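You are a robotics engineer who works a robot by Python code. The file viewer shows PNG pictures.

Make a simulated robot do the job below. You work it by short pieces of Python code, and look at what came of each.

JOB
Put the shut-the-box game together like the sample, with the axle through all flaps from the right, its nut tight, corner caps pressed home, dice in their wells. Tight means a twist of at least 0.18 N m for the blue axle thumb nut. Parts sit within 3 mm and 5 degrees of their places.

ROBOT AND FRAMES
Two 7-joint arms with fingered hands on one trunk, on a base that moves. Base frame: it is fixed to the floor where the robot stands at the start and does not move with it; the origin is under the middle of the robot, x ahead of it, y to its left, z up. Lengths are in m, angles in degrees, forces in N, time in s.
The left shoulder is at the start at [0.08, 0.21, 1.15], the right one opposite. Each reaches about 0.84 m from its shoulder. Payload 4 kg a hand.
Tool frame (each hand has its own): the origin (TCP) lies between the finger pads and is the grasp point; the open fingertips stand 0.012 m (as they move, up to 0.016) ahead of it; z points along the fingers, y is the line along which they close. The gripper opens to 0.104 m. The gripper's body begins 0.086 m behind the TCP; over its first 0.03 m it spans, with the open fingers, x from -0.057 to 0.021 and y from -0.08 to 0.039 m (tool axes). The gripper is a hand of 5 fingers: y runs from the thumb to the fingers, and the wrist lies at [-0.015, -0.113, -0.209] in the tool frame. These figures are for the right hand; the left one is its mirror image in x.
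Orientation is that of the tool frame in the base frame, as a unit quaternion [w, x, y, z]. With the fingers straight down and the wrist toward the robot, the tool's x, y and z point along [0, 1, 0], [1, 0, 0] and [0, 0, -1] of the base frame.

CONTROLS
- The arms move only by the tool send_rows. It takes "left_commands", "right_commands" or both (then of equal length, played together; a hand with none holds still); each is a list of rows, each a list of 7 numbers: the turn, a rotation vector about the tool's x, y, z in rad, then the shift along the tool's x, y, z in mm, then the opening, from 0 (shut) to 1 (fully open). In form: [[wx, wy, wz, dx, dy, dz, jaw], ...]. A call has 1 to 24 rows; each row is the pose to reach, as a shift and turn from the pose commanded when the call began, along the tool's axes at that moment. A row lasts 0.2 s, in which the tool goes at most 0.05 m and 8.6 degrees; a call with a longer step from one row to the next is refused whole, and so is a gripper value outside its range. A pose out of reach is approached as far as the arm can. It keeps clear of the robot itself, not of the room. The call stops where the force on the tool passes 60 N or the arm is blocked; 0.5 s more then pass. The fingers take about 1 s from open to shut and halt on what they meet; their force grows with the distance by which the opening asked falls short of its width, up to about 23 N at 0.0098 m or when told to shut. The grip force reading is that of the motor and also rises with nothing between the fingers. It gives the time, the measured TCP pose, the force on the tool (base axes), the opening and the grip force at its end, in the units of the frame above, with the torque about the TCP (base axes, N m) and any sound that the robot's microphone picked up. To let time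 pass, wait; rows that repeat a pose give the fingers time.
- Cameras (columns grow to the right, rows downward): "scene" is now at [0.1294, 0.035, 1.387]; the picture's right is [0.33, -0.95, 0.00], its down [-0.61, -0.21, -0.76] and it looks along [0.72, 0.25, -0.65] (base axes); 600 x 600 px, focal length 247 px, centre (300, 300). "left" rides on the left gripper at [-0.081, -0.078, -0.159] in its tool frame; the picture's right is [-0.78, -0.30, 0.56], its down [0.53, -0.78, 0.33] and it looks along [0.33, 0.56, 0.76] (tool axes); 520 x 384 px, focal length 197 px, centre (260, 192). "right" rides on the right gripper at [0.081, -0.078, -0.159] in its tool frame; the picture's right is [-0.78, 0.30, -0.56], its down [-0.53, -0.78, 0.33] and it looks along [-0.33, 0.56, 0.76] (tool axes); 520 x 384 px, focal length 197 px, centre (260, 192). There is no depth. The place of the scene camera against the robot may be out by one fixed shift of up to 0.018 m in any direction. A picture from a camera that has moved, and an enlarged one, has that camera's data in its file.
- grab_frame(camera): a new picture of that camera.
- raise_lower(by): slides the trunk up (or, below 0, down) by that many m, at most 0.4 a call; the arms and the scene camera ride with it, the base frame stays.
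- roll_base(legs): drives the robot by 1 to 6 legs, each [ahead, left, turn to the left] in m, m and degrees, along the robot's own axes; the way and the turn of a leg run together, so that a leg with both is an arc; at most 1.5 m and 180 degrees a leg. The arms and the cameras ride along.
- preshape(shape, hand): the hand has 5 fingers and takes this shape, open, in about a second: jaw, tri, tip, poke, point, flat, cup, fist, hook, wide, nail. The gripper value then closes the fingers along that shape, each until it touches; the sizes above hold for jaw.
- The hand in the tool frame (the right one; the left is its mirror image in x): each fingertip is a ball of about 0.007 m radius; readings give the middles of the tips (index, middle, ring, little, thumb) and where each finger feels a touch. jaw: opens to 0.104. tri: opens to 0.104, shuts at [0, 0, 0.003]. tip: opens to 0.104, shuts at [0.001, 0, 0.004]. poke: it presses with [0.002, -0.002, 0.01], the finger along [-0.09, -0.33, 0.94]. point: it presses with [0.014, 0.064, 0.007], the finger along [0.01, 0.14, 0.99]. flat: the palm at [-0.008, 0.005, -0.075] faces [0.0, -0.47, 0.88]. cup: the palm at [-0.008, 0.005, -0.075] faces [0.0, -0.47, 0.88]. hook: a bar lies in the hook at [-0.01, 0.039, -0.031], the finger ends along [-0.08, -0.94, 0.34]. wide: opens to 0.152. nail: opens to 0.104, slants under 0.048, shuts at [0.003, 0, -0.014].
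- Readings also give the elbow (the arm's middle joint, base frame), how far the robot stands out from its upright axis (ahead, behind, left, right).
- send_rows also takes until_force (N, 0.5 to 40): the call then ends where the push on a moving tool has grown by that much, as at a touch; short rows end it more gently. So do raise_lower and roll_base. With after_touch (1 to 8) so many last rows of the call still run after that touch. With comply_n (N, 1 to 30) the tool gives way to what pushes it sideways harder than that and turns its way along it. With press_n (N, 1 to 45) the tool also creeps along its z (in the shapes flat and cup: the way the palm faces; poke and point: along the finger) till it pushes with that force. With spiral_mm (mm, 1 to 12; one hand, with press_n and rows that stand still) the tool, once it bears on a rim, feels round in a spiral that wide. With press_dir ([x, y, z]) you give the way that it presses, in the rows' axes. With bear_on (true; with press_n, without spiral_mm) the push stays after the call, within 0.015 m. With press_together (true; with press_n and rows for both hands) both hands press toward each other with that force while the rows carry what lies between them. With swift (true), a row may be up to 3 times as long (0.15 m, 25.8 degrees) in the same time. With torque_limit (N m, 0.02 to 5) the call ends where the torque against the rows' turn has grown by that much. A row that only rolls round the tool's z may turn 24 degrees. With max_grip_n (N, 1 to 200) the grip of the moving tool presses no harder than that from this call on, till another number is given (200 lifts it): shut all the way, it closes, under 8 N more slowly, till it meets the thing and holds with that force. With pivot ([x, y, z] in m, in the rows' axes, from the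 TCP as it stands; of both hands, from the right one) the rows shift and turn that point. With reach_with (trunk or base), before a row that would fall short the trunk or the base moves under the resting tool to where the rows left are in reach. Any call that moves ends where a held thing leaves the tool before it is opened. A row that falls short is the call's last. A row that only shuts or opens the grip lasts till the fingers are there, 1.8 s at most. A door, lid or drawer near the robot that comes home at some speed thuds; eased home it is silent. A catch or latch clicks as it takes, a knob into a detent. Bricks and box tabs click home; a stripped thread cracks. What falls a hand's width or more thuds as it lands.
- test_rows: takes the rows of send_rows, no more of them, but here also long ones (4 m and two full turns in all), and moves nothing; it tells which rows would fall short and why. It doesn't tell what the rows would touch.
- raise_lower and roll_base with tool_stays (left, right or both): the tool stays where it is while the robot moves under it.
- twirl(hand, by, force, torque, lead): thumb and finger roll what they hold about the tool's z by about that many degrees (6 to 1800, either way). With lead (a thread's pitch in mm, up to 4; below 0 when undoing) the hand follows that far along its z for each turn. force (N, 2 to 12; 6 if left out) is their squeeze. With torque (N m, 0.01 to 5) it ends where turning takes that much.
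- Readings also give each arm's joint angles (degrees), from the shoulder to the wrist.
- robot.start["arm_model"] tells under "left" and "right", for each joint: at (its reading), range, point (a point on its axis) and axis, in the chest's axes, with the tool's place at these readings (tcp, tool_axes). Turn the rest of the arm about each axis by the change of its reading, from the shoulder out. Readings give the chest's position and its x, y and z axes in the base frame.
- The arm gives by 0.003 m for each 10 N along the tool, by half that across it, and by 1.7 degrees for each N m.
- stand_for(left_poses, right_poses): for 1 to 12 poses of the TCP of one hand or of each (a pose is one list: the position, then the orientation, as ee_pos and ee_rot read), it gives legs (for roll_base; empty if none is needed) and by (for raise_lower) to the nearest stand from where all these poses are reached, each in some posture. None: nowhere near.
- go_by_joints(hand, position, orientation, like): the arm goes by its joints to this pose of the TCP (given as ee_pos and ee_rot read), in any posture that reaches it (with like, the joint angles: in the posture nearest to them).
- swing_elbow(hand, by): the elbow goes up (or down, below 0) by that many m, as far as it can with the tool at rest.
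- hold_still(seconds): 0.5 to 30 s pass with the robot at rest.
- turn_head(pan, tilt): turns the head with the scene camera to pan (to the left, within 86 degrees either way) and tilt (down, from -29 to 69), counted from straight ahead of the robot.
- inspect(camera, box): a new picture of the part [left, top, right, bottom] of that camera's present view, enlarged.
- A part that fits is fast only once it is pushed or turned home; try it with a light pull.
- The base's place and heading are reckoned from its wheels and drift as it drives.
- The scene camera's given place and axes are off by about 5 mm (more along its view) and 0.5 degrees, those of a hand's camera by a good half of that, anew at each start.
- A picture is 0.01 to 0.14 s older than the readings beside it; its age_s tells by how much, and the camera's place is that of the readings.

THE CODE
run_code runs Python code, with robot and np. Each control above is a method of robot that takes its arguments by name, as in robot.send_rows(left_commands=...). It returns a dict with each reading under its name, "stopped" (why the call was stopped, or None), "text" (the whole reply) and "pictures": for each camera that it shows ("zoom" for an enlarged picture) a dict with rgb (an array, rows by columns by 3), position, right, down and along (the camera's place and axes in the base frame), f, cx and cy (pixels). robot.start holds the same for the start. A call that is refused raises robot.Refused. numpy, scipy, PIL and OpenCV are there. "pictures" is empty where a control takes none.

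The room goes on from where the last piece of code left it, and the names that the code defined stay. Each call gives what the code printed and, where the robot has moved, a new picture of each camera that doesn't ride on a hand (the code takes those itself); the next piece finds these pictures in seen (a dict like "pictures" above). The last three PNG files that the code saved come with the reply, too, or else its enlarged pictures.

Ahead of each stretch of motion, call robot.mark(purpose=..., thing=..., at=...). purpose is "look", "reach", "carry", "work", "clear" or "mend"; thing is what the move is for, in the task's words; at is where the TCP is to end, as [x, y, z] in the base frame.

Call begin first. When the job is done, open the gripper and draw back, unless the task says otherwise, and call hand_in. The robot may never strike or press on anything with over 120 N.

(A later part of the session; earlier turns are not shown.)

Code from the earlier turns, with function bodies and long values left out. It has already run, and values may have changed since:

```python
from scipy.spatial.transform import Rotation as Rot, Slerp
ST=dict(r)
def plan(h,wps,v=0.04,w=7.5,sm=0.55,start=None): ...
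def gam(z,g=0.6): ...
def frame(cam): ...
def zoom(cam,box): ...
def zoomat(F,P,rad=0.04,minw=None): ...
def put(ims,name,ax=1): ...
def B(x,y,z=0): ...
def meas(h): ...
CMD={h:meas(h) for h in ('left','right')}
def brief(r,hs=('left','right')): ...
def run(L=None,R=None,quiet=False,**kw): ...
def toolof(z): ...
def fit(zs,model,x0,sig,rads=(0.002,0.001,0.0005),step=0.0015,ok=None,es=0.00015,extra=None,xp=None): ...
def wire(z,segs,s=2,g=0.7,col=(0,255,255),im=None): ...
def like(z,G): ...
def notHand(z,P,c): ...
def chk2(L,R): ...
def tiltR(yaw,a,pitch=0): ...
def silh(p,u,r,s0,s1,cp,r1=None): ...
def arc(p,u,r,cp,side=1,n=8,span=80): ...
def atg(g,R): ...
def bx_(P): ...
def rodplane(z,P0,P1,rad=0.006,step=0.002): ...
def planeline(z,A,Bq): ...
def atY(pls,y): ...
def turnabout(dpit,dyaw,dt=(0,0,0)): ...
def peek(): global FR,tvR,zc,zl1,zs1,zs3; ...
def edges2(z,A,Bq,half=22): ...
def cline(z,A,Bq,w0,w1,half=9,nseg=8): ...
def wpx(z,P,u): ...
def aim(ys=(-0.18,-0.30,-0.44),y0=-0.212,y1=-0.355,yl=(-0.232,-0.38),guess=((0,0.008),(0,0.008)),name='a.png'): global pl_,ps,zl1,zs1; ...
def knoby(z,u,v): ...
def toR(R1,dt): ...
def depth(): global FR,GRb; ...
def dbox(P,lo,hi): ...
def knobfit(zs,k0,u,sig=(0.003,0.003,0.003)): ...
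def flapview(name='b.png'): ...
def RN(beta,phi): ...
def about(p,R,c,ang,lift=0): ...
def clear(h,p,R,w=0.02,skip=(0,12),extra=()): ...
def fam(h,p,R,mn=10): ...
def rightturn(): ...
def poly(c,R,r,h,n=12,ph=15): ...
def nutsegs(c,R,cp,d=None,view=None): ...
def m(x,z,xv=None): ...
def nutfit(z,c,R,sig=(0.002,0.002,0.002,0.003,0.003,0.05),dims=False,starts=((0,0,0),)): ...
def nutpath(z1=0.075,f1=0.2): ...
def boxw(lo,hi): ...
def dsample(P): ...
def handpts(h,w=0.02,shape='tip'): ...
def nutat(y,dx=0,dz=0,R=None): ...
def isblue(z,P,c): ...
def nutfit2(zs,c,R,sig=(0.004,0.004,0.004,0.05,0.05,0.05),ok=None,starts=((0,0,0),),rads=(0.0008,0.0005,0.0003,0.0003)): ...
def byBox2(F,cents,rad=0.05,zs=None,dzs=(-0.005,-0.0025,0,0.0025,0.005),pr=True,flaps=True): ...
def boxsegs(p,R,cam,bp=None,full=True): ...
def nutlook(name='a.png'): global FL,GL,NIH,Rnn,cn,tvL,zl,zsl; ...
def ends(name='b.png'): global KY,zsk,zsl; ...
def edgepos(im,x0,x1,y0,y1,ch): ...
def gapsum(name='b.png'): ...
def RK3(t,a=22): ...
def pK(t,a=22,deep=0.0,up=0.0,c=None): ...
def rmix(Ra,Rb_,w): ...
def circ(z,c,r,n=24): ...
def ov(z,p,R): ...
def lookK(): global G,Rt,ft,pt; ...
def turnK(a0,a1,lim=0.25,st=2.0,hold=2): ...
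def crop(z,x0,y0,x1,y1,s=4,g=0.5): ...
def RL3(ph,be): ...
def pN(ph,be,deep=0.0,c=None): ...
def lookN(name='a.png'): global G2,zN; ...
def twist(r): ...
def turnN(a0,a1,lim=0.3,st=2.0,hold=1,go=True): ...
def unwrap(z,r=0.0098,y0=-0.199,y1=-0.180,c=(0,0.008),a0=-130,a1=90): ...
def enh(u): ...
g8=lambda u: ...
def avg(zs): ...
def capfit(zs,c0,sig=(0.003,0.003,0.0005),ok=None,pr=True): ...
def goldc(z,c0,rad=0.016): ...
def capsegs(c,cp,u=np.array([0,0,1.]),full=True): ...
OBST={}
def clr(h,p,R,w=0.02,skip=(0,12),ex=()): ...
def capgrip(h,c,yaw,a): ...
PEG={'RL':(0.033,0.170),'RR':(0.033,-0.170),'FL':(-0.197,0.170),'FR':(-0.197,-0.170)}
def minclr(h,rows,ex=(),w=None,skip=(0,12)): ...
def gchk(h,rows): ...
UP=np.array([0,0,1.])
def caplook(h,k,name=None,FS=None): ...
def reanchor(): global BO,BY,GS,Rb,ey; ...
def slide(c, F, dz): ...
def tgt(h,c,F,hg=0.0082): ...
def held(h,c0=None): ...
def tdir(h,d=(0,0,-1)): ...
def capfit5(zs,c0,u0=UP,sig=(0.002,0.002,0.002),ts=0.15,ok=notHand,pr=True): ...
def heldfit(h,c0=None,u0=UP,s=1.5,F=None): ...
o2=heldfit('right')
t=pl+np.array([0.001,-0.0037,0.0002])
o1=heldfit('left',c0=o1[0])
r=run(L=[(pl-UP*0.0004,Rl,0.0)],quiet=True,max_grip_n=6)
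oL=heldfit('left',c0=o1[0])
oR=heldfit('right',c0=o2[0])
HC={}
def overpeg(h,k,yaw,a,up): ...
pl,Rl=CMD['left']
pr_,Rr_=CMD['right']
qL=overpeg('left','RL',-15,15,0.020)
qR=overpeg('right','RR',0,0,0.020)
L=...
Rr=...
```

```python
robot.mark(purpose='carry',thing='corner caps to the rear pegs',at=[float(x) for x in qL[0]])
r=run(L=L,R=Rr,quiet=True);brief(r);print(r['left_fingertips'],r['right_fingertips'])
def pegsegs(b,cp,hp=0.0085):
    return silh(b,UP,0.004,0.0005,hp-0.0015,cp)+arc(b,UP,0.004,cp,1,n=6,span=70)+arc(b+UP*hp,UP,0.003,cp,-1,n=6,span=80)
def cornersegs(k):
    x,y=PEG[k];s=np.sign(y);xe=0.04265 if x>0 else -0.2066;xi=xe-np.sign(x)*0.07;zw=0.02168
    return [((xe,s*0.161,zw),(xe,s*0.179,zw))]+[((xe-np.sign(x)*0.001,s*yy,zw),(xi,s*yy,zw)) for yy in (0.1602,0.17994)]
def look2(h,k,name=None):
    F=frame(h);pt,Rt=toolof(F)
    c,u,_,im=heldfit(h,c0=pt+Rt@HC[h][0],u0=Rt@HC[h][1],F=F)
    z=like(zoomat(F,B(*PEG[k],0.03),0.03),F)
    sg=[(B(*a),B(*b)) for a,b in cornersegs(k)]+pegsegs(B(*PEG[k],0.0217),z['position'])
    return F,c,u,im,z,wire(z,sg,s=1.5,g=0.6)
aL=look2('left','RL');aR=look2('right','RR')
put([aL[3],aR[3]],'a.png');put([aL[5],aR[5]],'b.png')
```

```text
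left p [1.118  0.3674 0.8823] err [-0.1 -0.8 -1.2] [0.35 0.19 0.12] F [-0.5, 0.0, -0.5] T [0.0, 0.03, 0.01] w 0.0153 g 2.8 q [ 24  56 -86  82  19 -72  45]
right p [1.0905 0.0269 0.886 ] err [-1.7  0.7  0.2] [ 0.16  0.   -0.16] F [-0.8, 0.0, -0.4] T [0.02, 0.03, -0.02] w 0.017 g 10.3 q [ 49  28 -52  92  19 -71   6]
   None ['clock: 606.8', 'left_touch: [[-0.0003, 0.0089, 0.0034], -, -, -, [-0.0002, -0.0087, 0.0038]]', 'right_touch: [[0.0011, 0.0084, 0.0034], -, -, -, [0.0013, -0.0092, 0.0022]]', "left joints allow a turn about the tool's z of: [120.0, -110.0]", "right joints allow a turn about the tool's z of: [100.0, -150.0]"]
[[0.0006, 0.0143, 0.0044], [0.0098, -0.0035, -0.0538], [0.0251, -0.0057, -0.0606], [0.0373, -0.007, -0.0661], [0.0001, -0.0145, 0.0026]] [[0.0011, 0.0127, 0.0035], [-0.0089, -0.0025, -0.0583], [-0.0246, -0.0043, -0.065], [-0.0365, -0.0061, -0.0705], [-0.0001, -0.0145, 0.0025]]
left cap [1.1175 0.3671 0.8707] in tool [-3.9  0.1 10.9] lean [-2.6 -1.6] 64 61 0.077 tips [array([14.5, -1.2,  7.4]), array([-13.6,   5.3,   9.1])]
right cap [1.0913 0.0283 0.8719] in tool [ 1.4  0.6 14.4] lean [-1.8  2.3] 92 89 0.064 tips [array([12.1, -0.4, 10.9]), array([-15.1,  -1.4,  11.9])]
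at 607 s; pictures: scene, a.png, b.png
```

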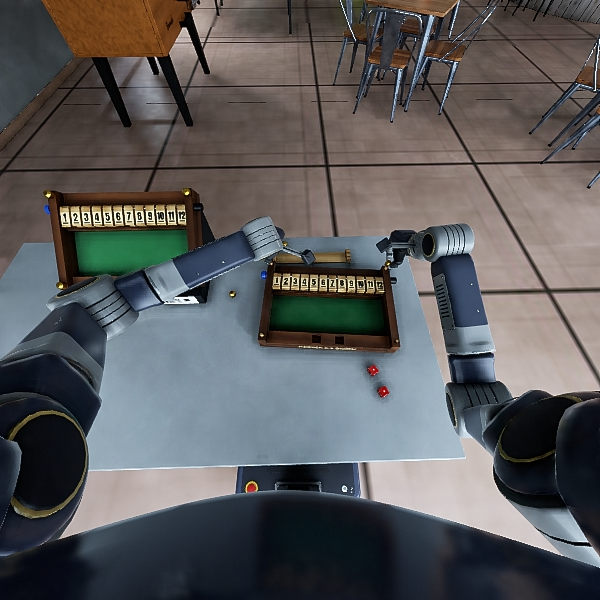

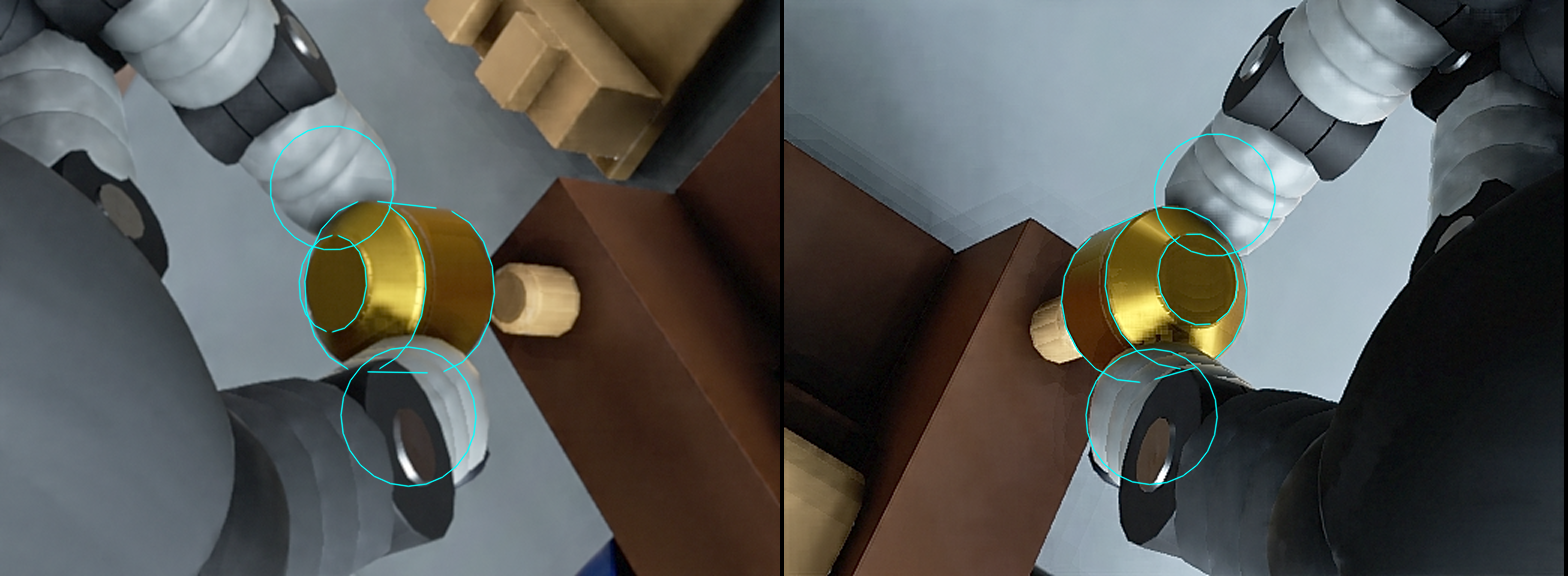

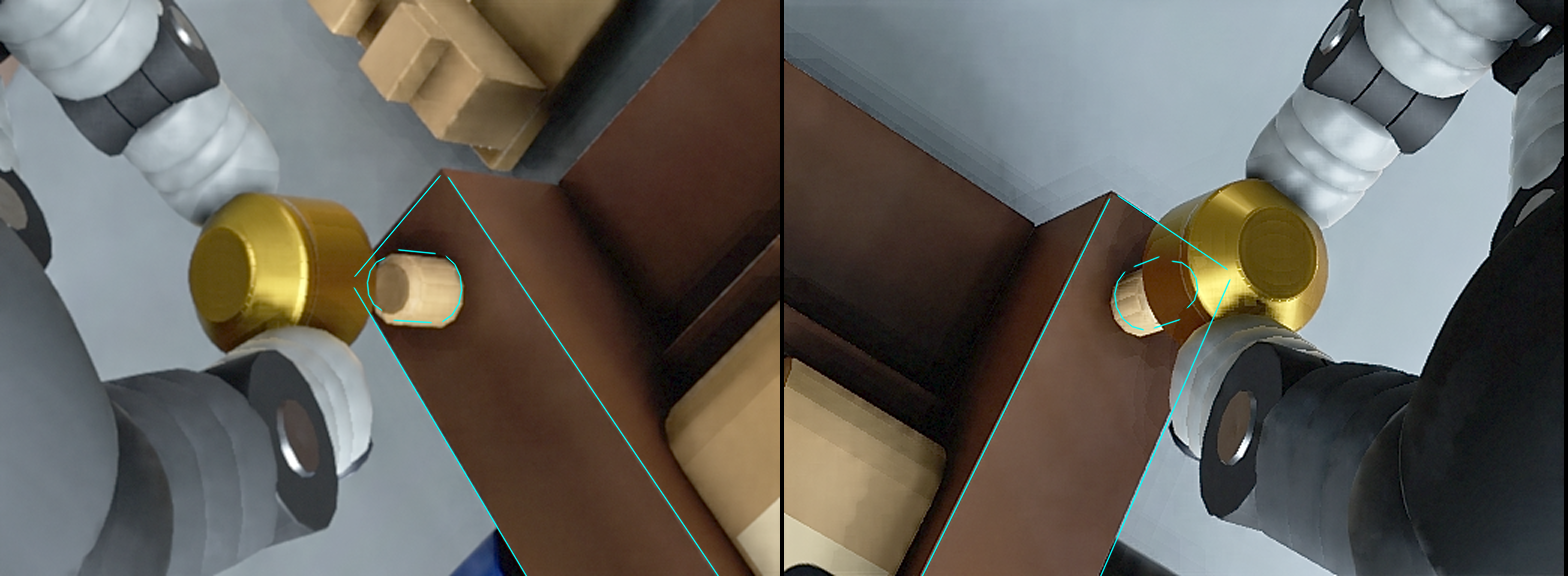

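```python
PEG={'RL':(0.0327,0.170),'RR':(0.0327,-0.170),'FL':(-0.1966,0.170),'FR':(-0.1966,-0.170)}
def okWood(z,P,c):
    v=z['rgb'][max(0,int(c[1])-4):int(c[1])+5,max(0,int(c[0])-4):int(c[0])+5].reshape(-1,3).astype(float)
    gold=(v[:,0]>2.6*v[:,2]+10)&(v[:,1]>1.6*v[:,2]+5)
    return len(v)>0 and gold.mean()<0.15 and np.mean(v[:,0]>1.15*v[:,2]+3)>0.25
def pegfit(z,k,zsig=0.0007):
    def m(x,zz,xv=None): return [(B(*a)+x,B(*b)+x) for a,b in cornersegs(k)]+pegsegs(B(*PEG[k],0.0217)+x,zz['position'],0.008)
    x,inf=fit([z],m,np.zeros(3),(0.002,0.002,zsig),rads=(0.002,0.001,0.0005),step=0.001,ok=okWood)
    print('peg',k,(B(*PEG[k],0.0217)+x).round(4),(x*1000).round(1),inf['n'],inf['inl'],inf['med']);return B(*PEG[k],0.0217)+x,wire(z,m(x,z),s=1.5,g=0.6)
gL,i1=pegfit(aL[4],'RL');gR,i2=pegfit(aR[4],'RR');put([i1,i2],'b.png')
cL=slide(aL[1],aL[0],-0.0004);cR=slide(aR[1],aR[0],0.0005)
dL=gL-cL;dR=gR-cR;print(dL*1000,dR*1000)
pr_,Rr_=CMD['right'];homeR=pr_+dR
robot.mark(purpose='carry',thing='corner cap onto the rear-right peg',at=[float(x) for x in homeR])
rows=plan('right',[(homeR+UP*0.0115,Rr_,0,0.005),(homeR+UP*0.001,Rr_,0,0.002)])
r=run(R=rows,until_force=4,quiet=True);brief(r,('right',));print('above home',(meas('right')[0]-homeR)*1000)
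aR2=look2('right','RR');gR2,i2=pegfit(aR2[4],'RR');print('cap-peg',(aR2[1]-gR2)*1000);put([aR2[3],i2],'a.png')
```

```text
peg RL [1.1177 0.3667 0.8513] [ 1.   0.4 -0.6] 69 64 0.072
peg RR [1.0929 0.0273 0.8518] [ 0.2  0.2 -0.1] 76 76 0.012
[ -0.1669  -0.7055 -19.0148] [  1.8075  -1.2175 -20.5487]
right p [1.091  0.0247 0.8659] err [-3.  -0.2 -0.4] [ 0.16  0.   -0.32] F [-0.2, -2.4, 0.8] T [-0.01, 0.0, 0.0] w 0.0174 g 10.3 q [ 49  26 -52  89  18 -68   4]
   None ['clock: 608.9', 'left_touch: [[-0.0009, 0.0098, 0.0039], -, -, -, [0.0008, -0.0083, 0.0036]]', 'right_touch: [[0.002, 0.0075, 0.0031], -, -, -, [0.0011, -0.009, 0.0019]]', "right joints allow a turn about the tool's z of: [160.0, -130.0]"]
above home [-3.0281 -0.2422  0.626 ]
right cap [1.0919 0.0277 0.8545] in tool [ 1.3  0.5 13.7] lean [-1.8  6. ] 95 93 0.058 tips [array([12.2, -0.3, 10.2]), array([-14.4,  -0.6,  11.1])]
peg RR [1.0928 0.0278 0.8522] [0.2 0.6 0.3] 56 52 0.018
cap-peg [-0.8888 -0.0486  2.2845]
at 609 s; pictures: scene, b.png, a.png
```

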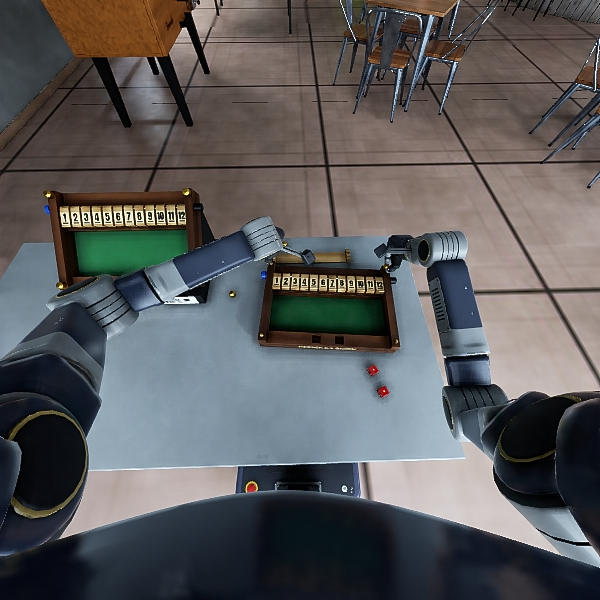

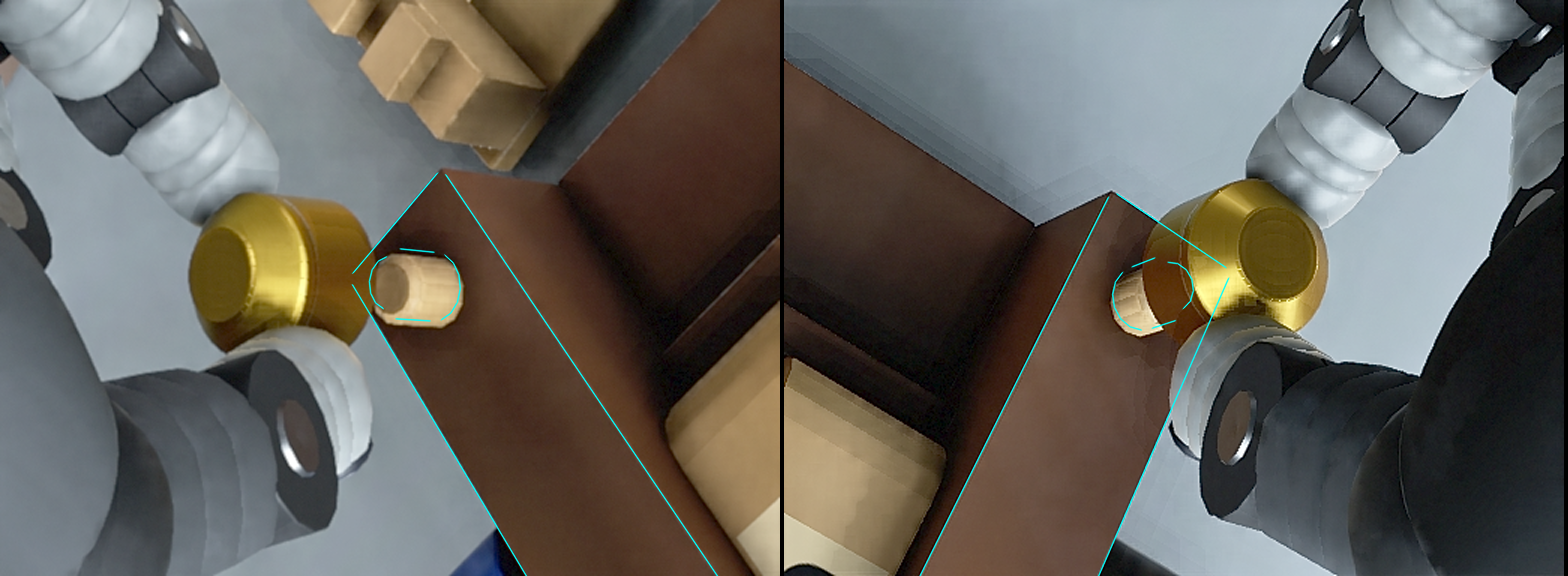

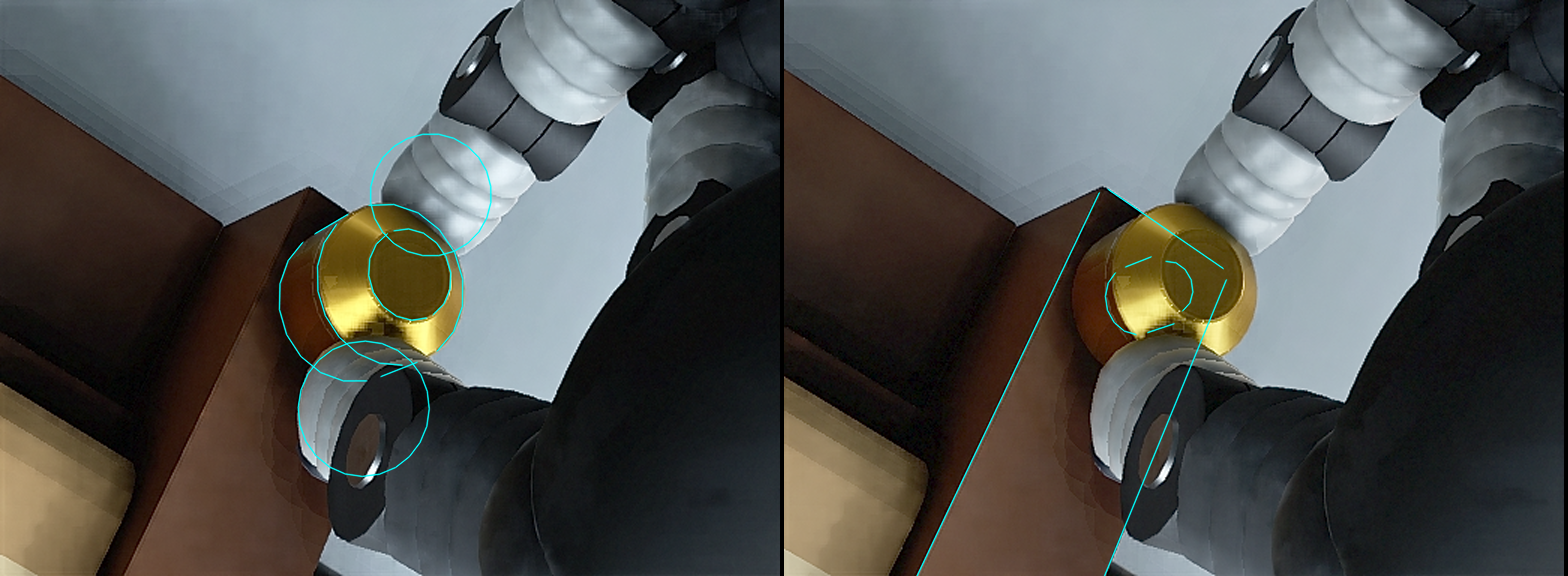

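```python
robot.mark(purpose='work',thing='rear-right corner cap (press home)',at=[float(x) for x in homeR])
pr_,Rr_=CMD['right'];t=pr_+np.array([0,-0.0009,0])
r=run(R=[(t,Rr_,0.0)]*6,press_n=14,max_grip_n=18,quiet=True);print('above home',(meas('right')[0]-homeR)*1000,r['right_fingertips'])
aR2=look2('right','RR');gR2,i2=pegfit(aR2[4],'RR');print('cap-peg',(aR2[1]-gR2)*1000);put([aR2[3],i2],'a.png')
```

```text
right p [1.0913 0.0217 0.8629] err [-2.7 -2.3 -3.4] [ 0.   -0.16 -0.49] F [-0.8, -4.7, 13.7] T [0.03, 0.14, 0.04] w 0.0152 g 17.8 q [ 49  26 -52  88  18 -67   4]
   None ['clock: 610.5', 'left_mean force: [-0.02, 0.0, -0.25]', 'left_touch: [[-0.001, 0.0093, 0.0046], -, -, -, [0.0004, -0.0091, 0.004]]', 'right_mean force: [-1.0, -3.18, 12.08]', 'right_touch: [[0.0044, 0.0082, 0.0017], -, -, -, [0.0001, -0.01, 0.0038]]', "right joints allow a turn about the tool's z of: [160.0, -130.0]"]
above home [-2.7281 -3.2422 -2.374 ] [[0.0054, 0.0114, 0.0035], [-0.0089, -0.0025, -0.0583], [-0.0246, -0.0043, -0.065], [-0.0365, -0.0061, -0.0705], [-0.0023, -0.0118, 0.0014]]
right cap [1.0931 0.0265 0.8509] in tool [ 3.1  0.3 13. ] lean [0.4 0.2] 97 92 0.038 tips [array([11. ,  2.3,  9.6]), array([-12.2,  -5.3,  11.6])]
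peg RR [1.0927 0.027  0.8521] [-0.  -0.1  0.2] 31 31 0.029
cap-peg [ 0.4617 -0.569  -1.2453]
at 611 s; pictures: scene, a.png
```

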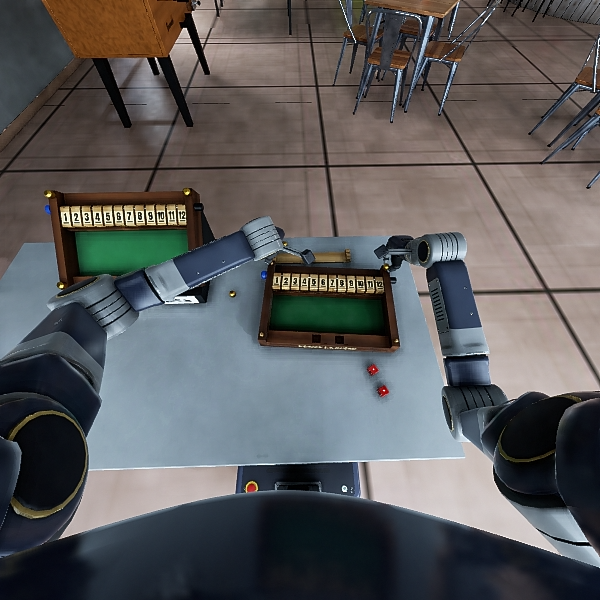

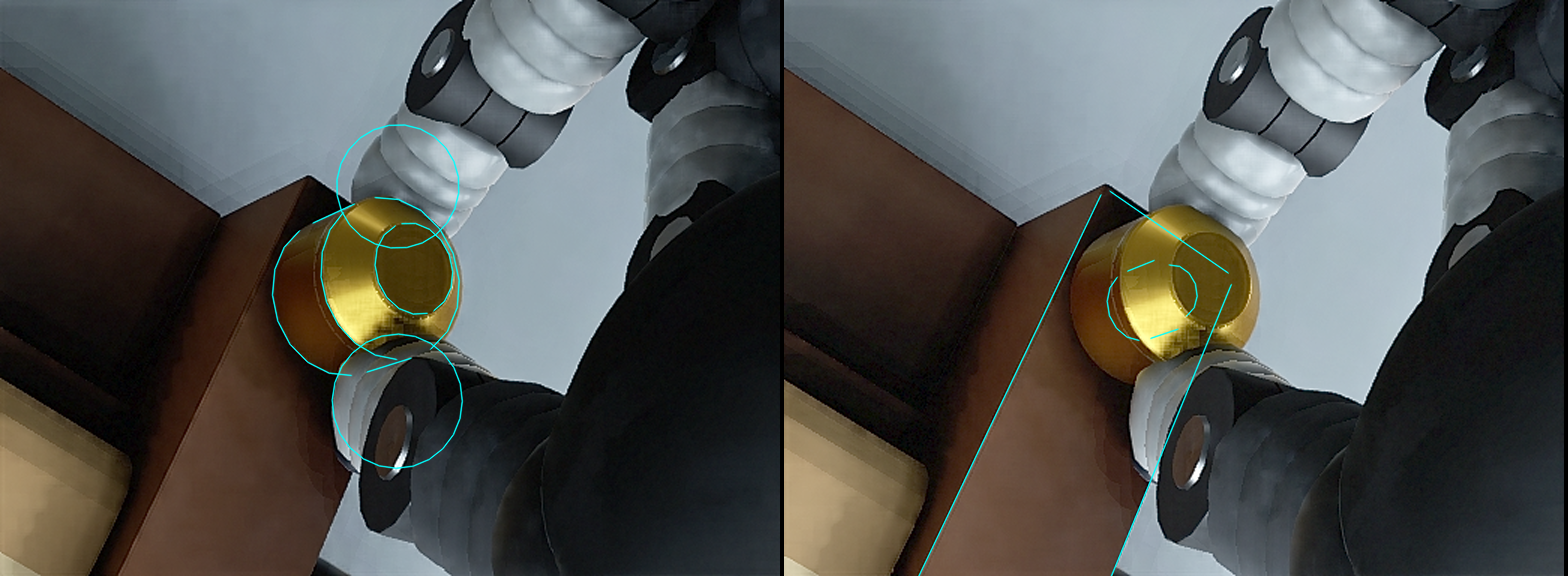

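```python
pr_,Rr_=CMD['right'];z0=pr_[2]
rows=[(pr_+np.array([0,0.0002*i,0.0013*i]),Rr_,0.0) for i in range(1,6)]
r=run(R=rows+[rows[-1]]*2,max_grip_n=10,quiet=True);brief(r,('right',));print('rose',(meas('right')[0][2]-z0)*1000,r['right_fingertips'])
aR2=look2('right','RR');gR2,i2=pegfit(aR2[4],'RR');print('cap-peg',(aR2[1]-gR2)*1000)
zs_=zoom('scene',[374,252,400,278]);put([i2,gam(zs_,0.6)],'a.png')
```

```text
right p [1.0917 0.0225 0.8645] err [ 0.4 -0.2 -4.9] [-0.08  0.24 -0.  ] F [-1.7, -7.2, 2.9] T [0.01, 0.05, 0.01] w 0.0145 g 10.1 q [ 49  26 -52  89  18 -68   4]
   None ['clock: 612.1', 'left_mean force: [0.28, 0.42, 0.42]', 'left_touch: [[-0.0005, 0.0086, 0.0034], -, -, -, [-0.0001, -0.0089, 0.0045]]', 'right_mean force: [-1.69, -7.1, 3.1]', 'right_touch: [[0.0021, 0.0084, 0.0016], -, -, -, [0.0039, -0.0105, 0.0041]]', "right joints allow a turn about the tool's z of: [160.0, -130.0]"]
rose 1.6000000000000458 [[0.0011, 0.0127, 0.0034], [-0.0089, -0.0025, -0.0583], [-0.0246, -0.0043, -0.065], [-0.0365, -0.0061, -0.0705], [0.0024, -0.0124, 0.0035]]
right cap [1.0927 0.0268 0.8512] in tool [ 3.7  1.  12.6] lean [-0.3  3.8] 98 90 0.054 tips [array([11.7, -2.7,  9.2]), array([-13.4,  -1.2,   9. ])]
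peg RR [1.0927 0.0276 0.8519] [ 0.   0.5 -0.1] 36 33 0.021
cap-peg [-0.0324 -0.8511 -0.7225]
at 612 s; pictures: scene, a.png
```

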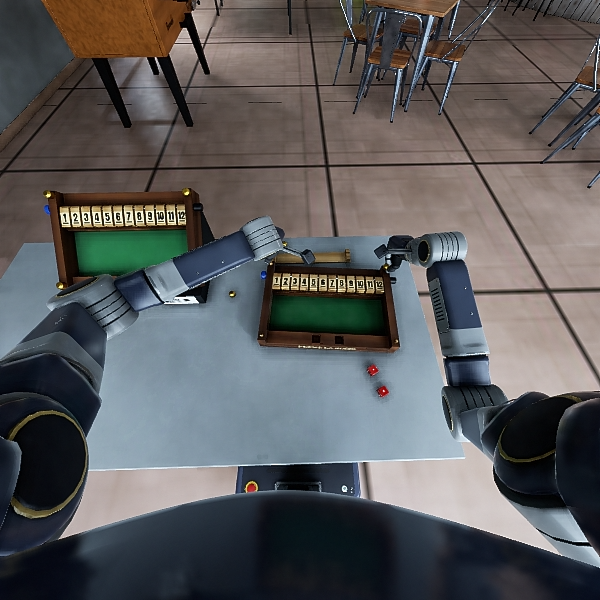

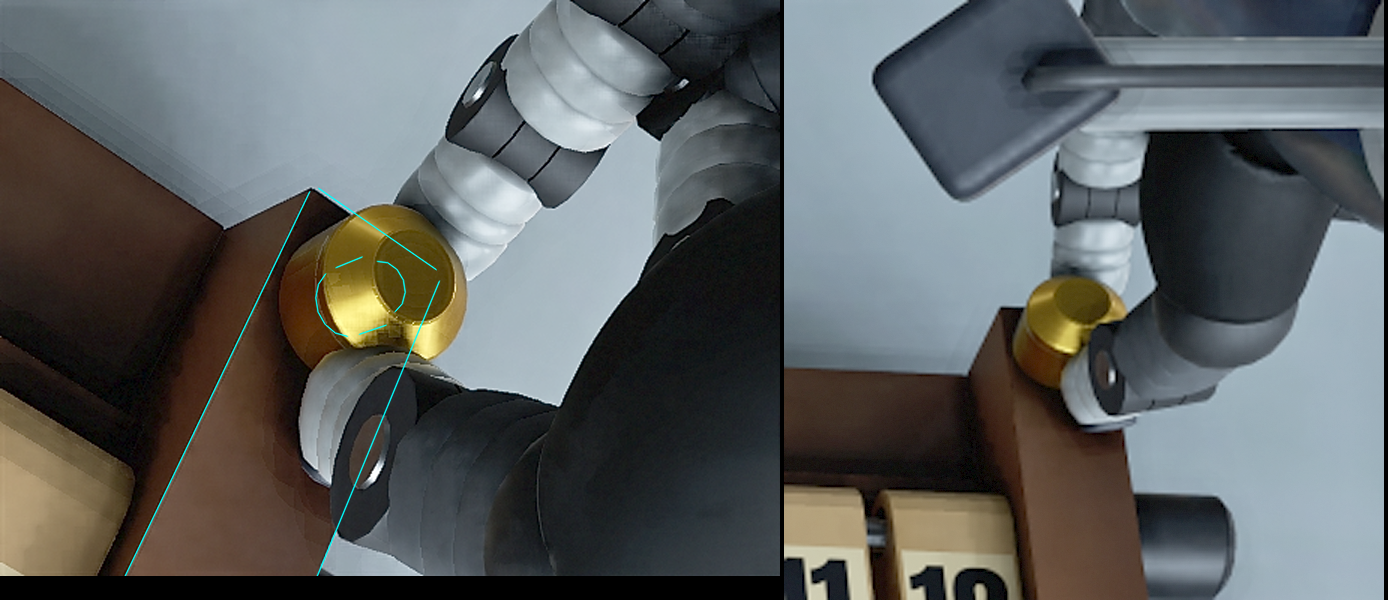

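```python
pr_,Rr_=CMD['right']
rows=[(pr_,Rr_,0.26)]+plan('right',[(pr_+UP*0.021,Rr_,0.26,0.008),(pr_+UP*0.023,Rr_,0.04)],start=(pr_,Rr_,0.26))
r=run(R=rows,quiet=True);brief(r,('right',));CMD['right']=meas('right');print(r['right_fingertips'])
def capon(h,k,s=1.5):
    F=frame(h);z=like(zoomat(F,B(*PEG[k],0.03),0.03),F);g,_=pegfit(z,k)
    c,u,_,im=heldfit(h,c0=g,F=F,s=s);pt,Rt=toolof(F);ft=np.array(ST[h+'_fingertips']);mid=pt+Rt@(ft[0]+ft[4])/2
    print('cap-peg',((c-g)*1000).round(1),'tips mid - peg',((mid-g)*1000).round(1));return g,c,mid,im
g,c,mid,im=capon('right','RR')
zs_=zoom('scene',[374,252,400,278]);put([im,gam(zs_,0.6)],'a.png')
```

```text
right p [1.0911 0.027  0.8847] err [-0.2  4.3 -7.7] [0.   0.32 0.49] F [0.2, 0.7, -0.5] T [0.02, 0.0, 0.01] w 0.0043 g 0.0 q [ 48  28 -51  91  19 -71   5]
   None ['clock: 616.7', 'left_touch: [[-0.0019, 0.0092, 0.0034], -, -, -, [-0.0006, -0.0094, 0.0038]]', "right joints allow a turn about the tool's z of: [170.0, -140.0]"]
[[0.0006, 0.0084, 0.0038], [-0.0086, -0.0043, -0.0473], [-0.0259, -0.007, -0.0548], [-0.0364, -0.0079, -0.062], [0.0003, -0.0091, 0.0032]]
peg RR [1.0929 0.0285 0.8518] [ 0.3  1.4 -0.2] 69 68 0.021
right cap [1.0923 0.0287 0.8525] in tool [ 0.2 -0.4 32.8] lean [-0.5  0.7] 117 113 0.052 tips [array([ 8.9,  0.4, 28.9]), array([-8.6,  0. , 29.6])]
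cap-peg [-0.6  0.2  0.8] tips mid - peg [-0.5  0.4 30. ]
at 617 s; pictures: scene, a.png
```

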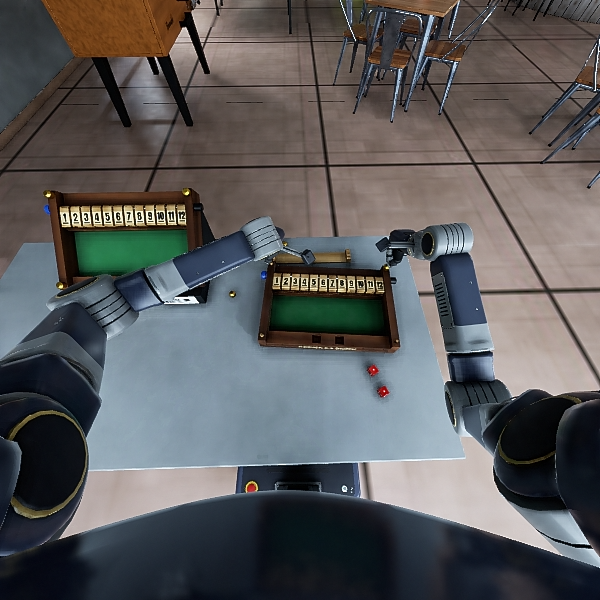

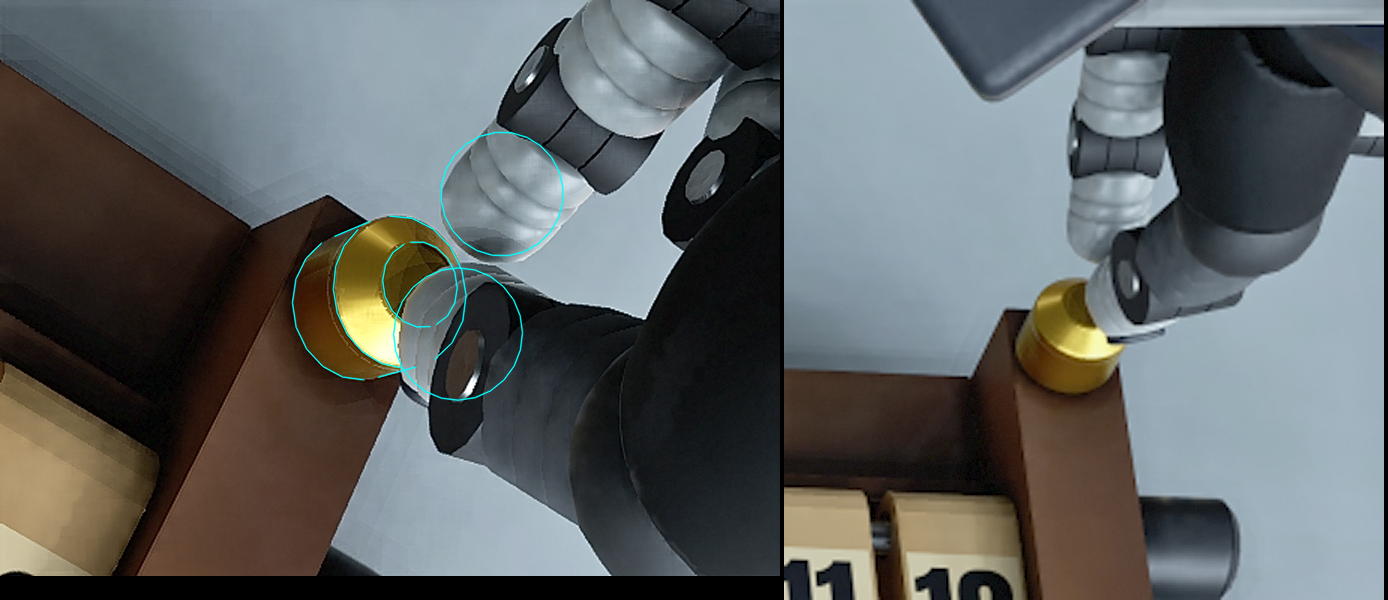

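```python
pr_,Rr_=CMD['right'];t=pr_+np.r_[(g-mid)[:2],-0.0045]
r=run(R=[(pr_+(t-pr_)*0.6,Rr_,0.0)]+[(t,Rr_,0.0)]*7,press_n=28,max_grip_n=20,quiet=True);print(r['right_fingertips'])
g2,c2,mid2,im=capon('right','RR')
zs_=zoom('scene',[374,252,400,278]);put([im,gam(zs_,0.6)],'a.png')
```

```text
right p [1.0932 0.0267 0.8755] err [ 1.6  0.1 -4.7] [-0.16 -0.81  0.  ] F [-5.4, -0.7, 28.4] T [-0.02, 0.26, -0.07] w 0.0 g 5.0 q [ 48  27 -50  89  19 -69   4]
   None ['clock: 618.5', 'left_mean force: [0.11, -0.14, -0.04]', 'left_touch: [[-0.0006, 0.0088, 0.0034], -, -, -, [0.0006, -0.0091, 0.0032]]', 'right_mean force: [-4.63, 0.69, 25.62]', 'right_touch: [-, -, -, -, [0.0005, -0.0057, 0.0081]]', "right joints allow a turn about the tool's z of: [160.0, -130.0]", 'heard: snap']
[[0.0034, 0.0019, 0.0039], [-0.0091, -0.0031, -0.0518], [-0.0254, -0.0056, -0.0591], [-0.0359, -0.007, -0.0649], [-0.0003, -0.0061, 0.0028]]
peg RR [1.0927 0.0278 0.8518] [ 0.1  0.6 -0.2] 51 51 0.017
right cap [1.0915 0.028  0.8524] in tool [ 0.7 -2.3 23.6] lean [-0.3  0.5] 67 64 0.031 tips [array([ 3.9,  2.7, 19.7]), array([-4.1, -1. , 20.8])]
cap-peg [-1.2  0.2  0.7] tips mid - peg [-1.3  1.1 20.9]
at 619 s; pictures: scene, a.png
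```

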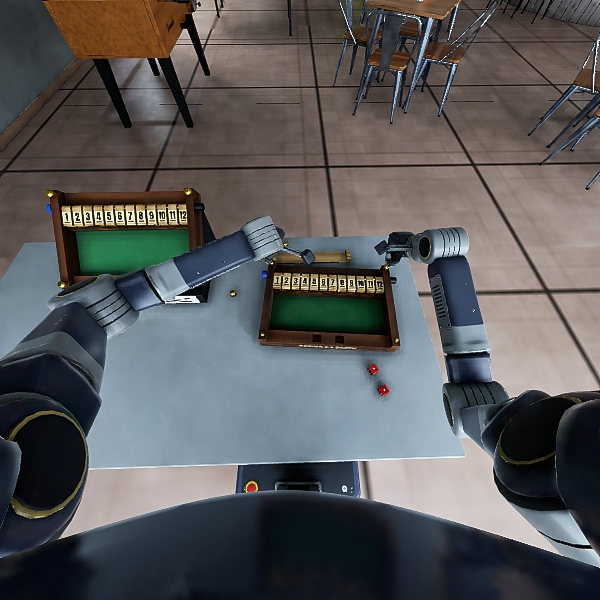

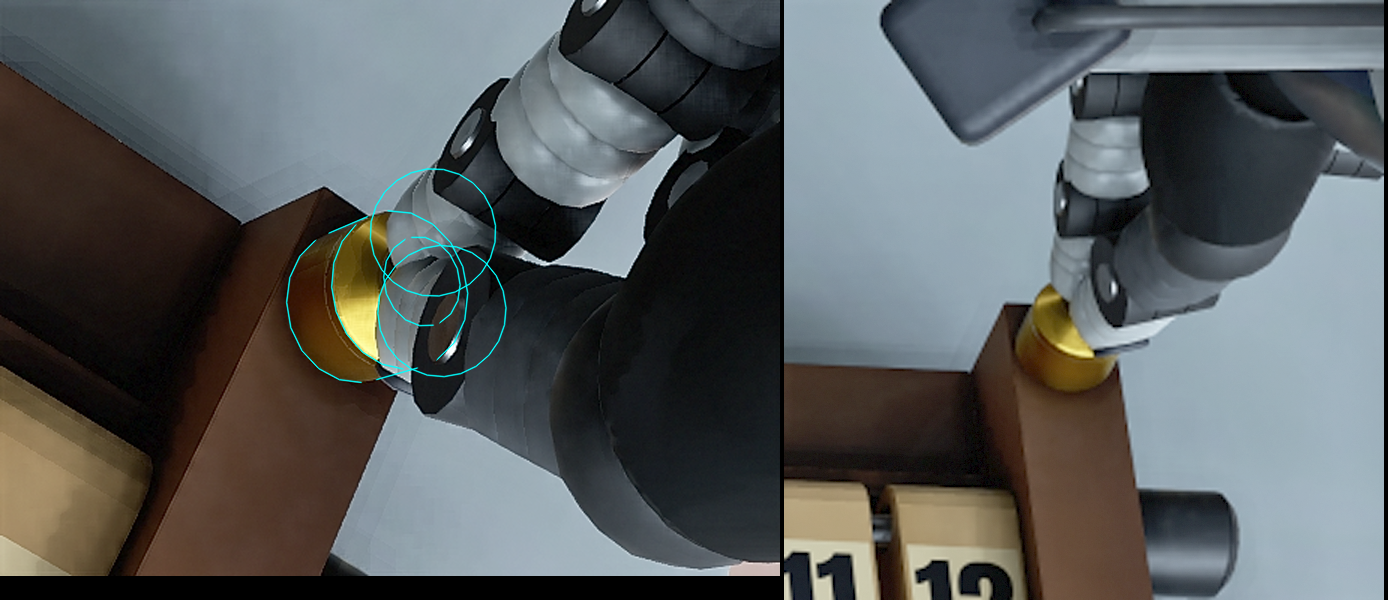

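```python
def unload(h,up=0.017,jaw=0.26):
    p,R=CMD[h];r=run(**{'L' if h=='left' else 'R':plan(h,[(p+UP*up*0.7,R,0.03,0.008),(p+UP*up,R,jaw)])},quiet=True,max_grip_n=7);CMD[h]=meas(h);return r
def one(h,rows,**kw): return run(**{'L' if h=='left' else 'R':rows},**kw)
def pulltest(h,k,g,mid):
    p,R=CMD[h];t=p+(g+UP*0.0108-mid)
    r=one(h,plan(h,[(t,R,0.25)],v=0.008)+[(t,R,0.0)],quiet=True,max_grip_n=8);brief(r,(h,));z0=meas(h)[0][2];F0=r[h+'_ft_force']
    r=one(h,[(t+UP*0.0011,R,0.0),(t+UP*0.0022,R,0.0)]+[(t+UP*0.0022,R,0.0)]*2,quiet=True);print('pull',r.get(h+'_mean force'),'rose',round((meas(h)[0][2]-z0)*1000,1),r[h+'_fingertips'][0],r[h+'_fingertips'][4],[l for l in r['text'].split('\n') if 'heard' in l]);return r
r=unload('right');brief(r,('right',))
g,c,mid,im0=capon('right','RR')
robot.mark(purpose='work',thing='rear-right corner cap (light pull)',at=[float(x) for x in g+UP*0.0145])
r=pulltest('right','RR',g,mid)
g2,c2,mid2,im=capon('right','RR');put([im0,im],'a.png')
```

```text
right p [1.0909 0.0266 0.8785] err [0. 0. 0.] [0. 0. 0.] F [-0.4, -0.5, -0.5] T [0.01, 0.01, -0.01] w 0.0253 g 0.1 q [ 48  27 -50  90  19 -70   4]
   None ['clock: 619.8', 'left_touch: [[-0.0006, 0.0092, 0.0042], -, -, -, [-0.0005, -0.0083, 0.0038]]', "right joints allow a turn about the tool's z of: [170.0, -140.0]"]
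peg RR [1.0921 0.0278 0.852 ] [-0.5  0.6  0. ] 40 38 0.031
right cap [1.0911 0.0279 0.8524] in tool [ 0.1 -0.2 27. ] lean [-0.8  1.2] 134 130 0.056 tips [array([21. ,  0.7, 22.7]), array([-22.2,   0.3,  24.1])]
cap-peg [-1.1  0.1  0.4] tips mid - peg [-1.6  0.6 23.8]
right p [1.0936 0.0256 0.8649] err [ 1.1 -0.4 -0.6] [0. 0. 0.] F [0.5, 0.2, -0.3] T [0.03, 0.01, 0.01] w 0.0142 g 7.9 q [ 48  26 -50  88  18 -68   4]
   None ['clock: 621.8', 'left_touch: [[-0.0015, 0.0082, 0.0045], -, -, -, [-0.0005, -0.0095, 0.0041]]', 'right_touch: [[0.0005, 0.0069, 0.0043], -, -, -, [0.0, -0.0109, 0.0031]]', "right joints allow a turn about the tool's z of: [160.0, -130.0]"]
pull [-0.29, 0.26, -1.68] rose 1.5 [0.0013, 0.0121, 0.0047] [0.0011, -0.0165, 0.003] []
peg RR [1.0928 0.0285 0.8519] [ 0.1  1.3 -0.1] 19 18 0.038
right cap [1.0911 0.0281 0.8508] in tool [ 0.7 -1.7 16.1] lean [-1.1  0.9] 97 94 0.058 tips [array([13.8,  0.6, 11.4]), array([-14.8,   0.3,  13.2])]
cap-peg [-1.6 -0.4 -1.1] tips mid - peg [-2.1  0.1 11.2]
at 623 s; pictures: scene, a.png
```

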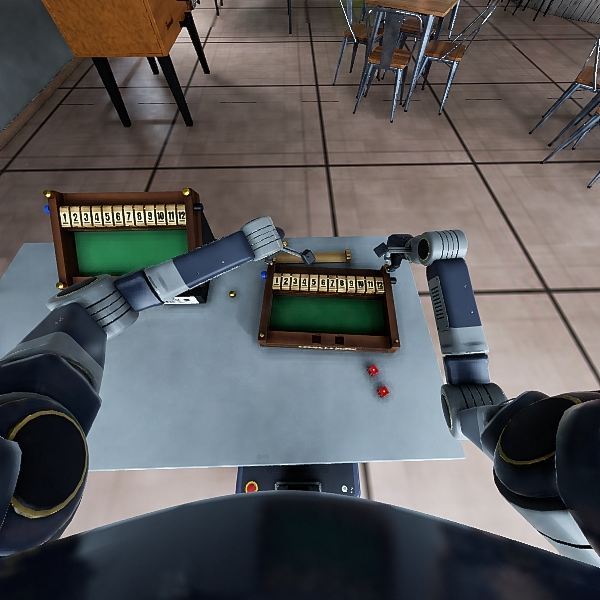

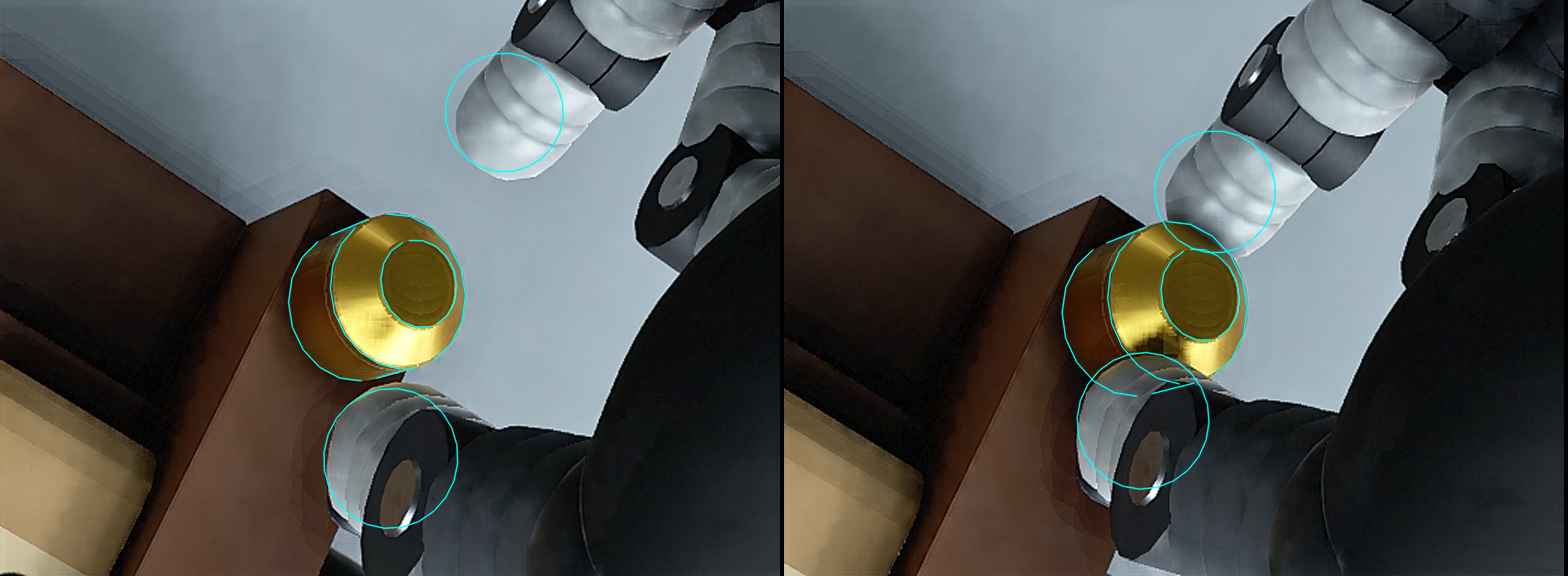

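```python
PEG={'RL':(0.0319,0.170),'RR':(0.0319,-0.170),'FL':(-0.1958,0.170),'FR':(-0.1958,-0.170)}
OBST['RR']=B(*PEG['RR'],0.0217+0.006)
aL=look2('left','RL');gL,i1=pegfit(aL[4],'RL');cL=slide(aL[1],aL[0],-0.0004);dL=gL-cL;print(dL*1000)
pl,Rl=CMD['left'];homeL=pl+dL;pr_,Rr_=CMD['right']
robot.mark(purpose='carry',thing='corner cap onto the rear-left peg',at=[float(x) for x in homeL])
L=plan('left',[(homeL+UP*0.0115,Rl,0,0.004)]);
Rr=[(pr_,Rr_,0.26)]+plan('right',[(pr_+UP*0.03,Rr_,0.28,0.012)],start=(pr_,Rr_,0.26))
r=run(L=L,R=Rr,quiet=True,max_grip_n=6)
aL=look2('left','RL');gL,i2=pegfit(aL[4],'RL');print('cap-peg',(aL[1]-gL)*1000);put([i1,i2],'a.png')
```

```text
left cap [1.119  0.3681 0.8693] in tool [-3.   1.  12.7] lean [-2.8 -1.5] 79 77 0.07 tips [array([13.2, -2.2,  8.9]), array([-14.9,   4.3,  10.6])]
peg RL [1.1167 0.3667 0.8515] [ 0.8  0.3 -0.5] 72 70 0.072
[ -2.5496  -1.7274 -17.463 ]
left cap [1.1166 0.3665 0.8629] in tool [-3.4  1.  12.1] lean [-3.4 -0.7] 77 75 0.083 tips [array([13.4, -1.6,  8.4]), array([-14.7,   4.8,  10.1])]
peg RL [1.1168 0.367  0.8513] [ 0.9  0.6 -0.7] 59 59 0.07
cap-peg [-0.2575 -0.4773 11.6273]
at 625 s; pictures: scene, a.png
```

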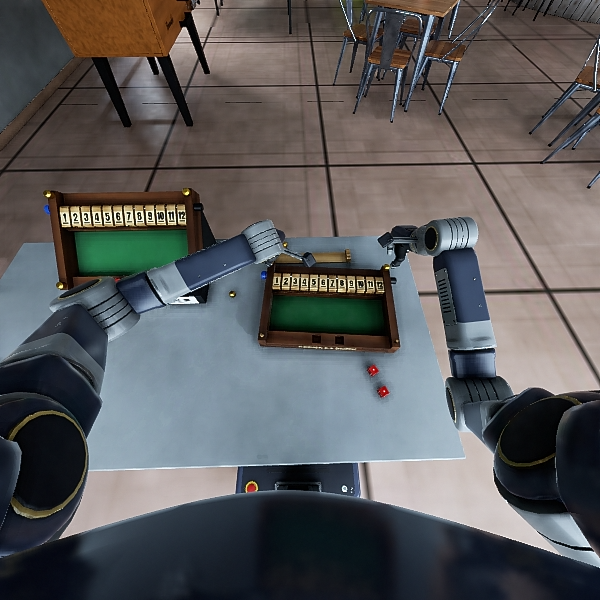

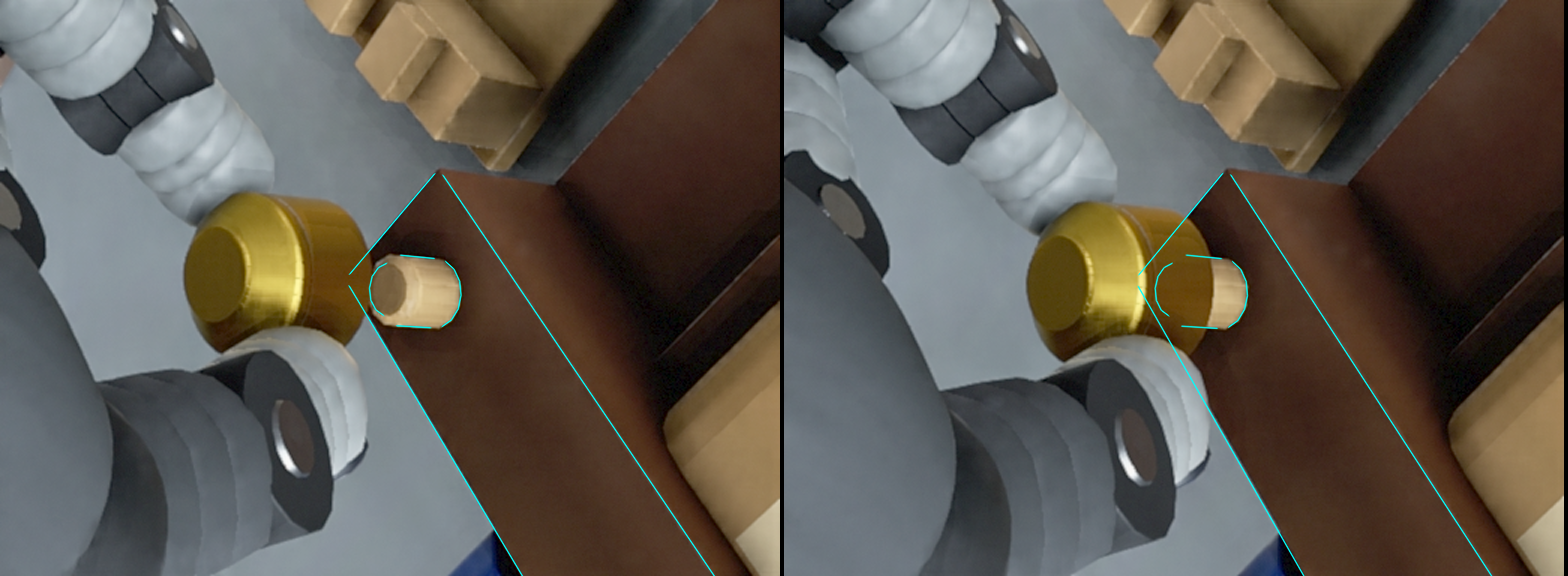

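```python
pl,Rl=CMD['left'];homeL=pl+(gL-aL[1])*[0.5,0.5,1]
rows=plan('left',[(homeL+UP*0.001,Rl,0,0.002)])
r=run(L=rows,until_force=3.5,quiet=True);brief(r,('left',));print('above home',(meas('left')[0]-homeL)*1000)
aL=look2('left','RL');gL,i2=pegfit(aL[4],'RL');print('cap-peg',(aL[1]-gL)*1000);put([aL[3],i2],'a.png')
```

```text
left p [1.1164 0.3672 0.8658] err [ 0.7  0.5 -1.1] [0.35 0.19 0.12] F [0.3, 0.2, 1.6] T [0.02, 0.02, 0.04] w 0.0153 g 3.8 q [ 24  54 -87  81  17 -71  46]
   None ['clock: 626.8', 'left_touch: [[-0.0015, 0.0093, 0.0039], -, -, -, [0.0001, -0.0089, 0.0043]]', "left joints allow a turn about the tool's z of: [120.0, -110.0]"]
above home [ 0.7135  0.5167 -0.1467]
left cap [1.117  0.3652 0.8545] in tool [-3.3  1.  12.2] lean [-2.3 -0.7] 85 81 0.068 tips [array([13.4, -1.8,  8.5]), array([-14.7,   4.7,  10.2])]
peg RL [1.1176 0.3658 0.852 ] [ 1.6 -0.5  0.1] 36 36 0.062
cap-peg [-0.5471 -0.6717  2.4739]
at 627 s; pictures: scene, a.png
```

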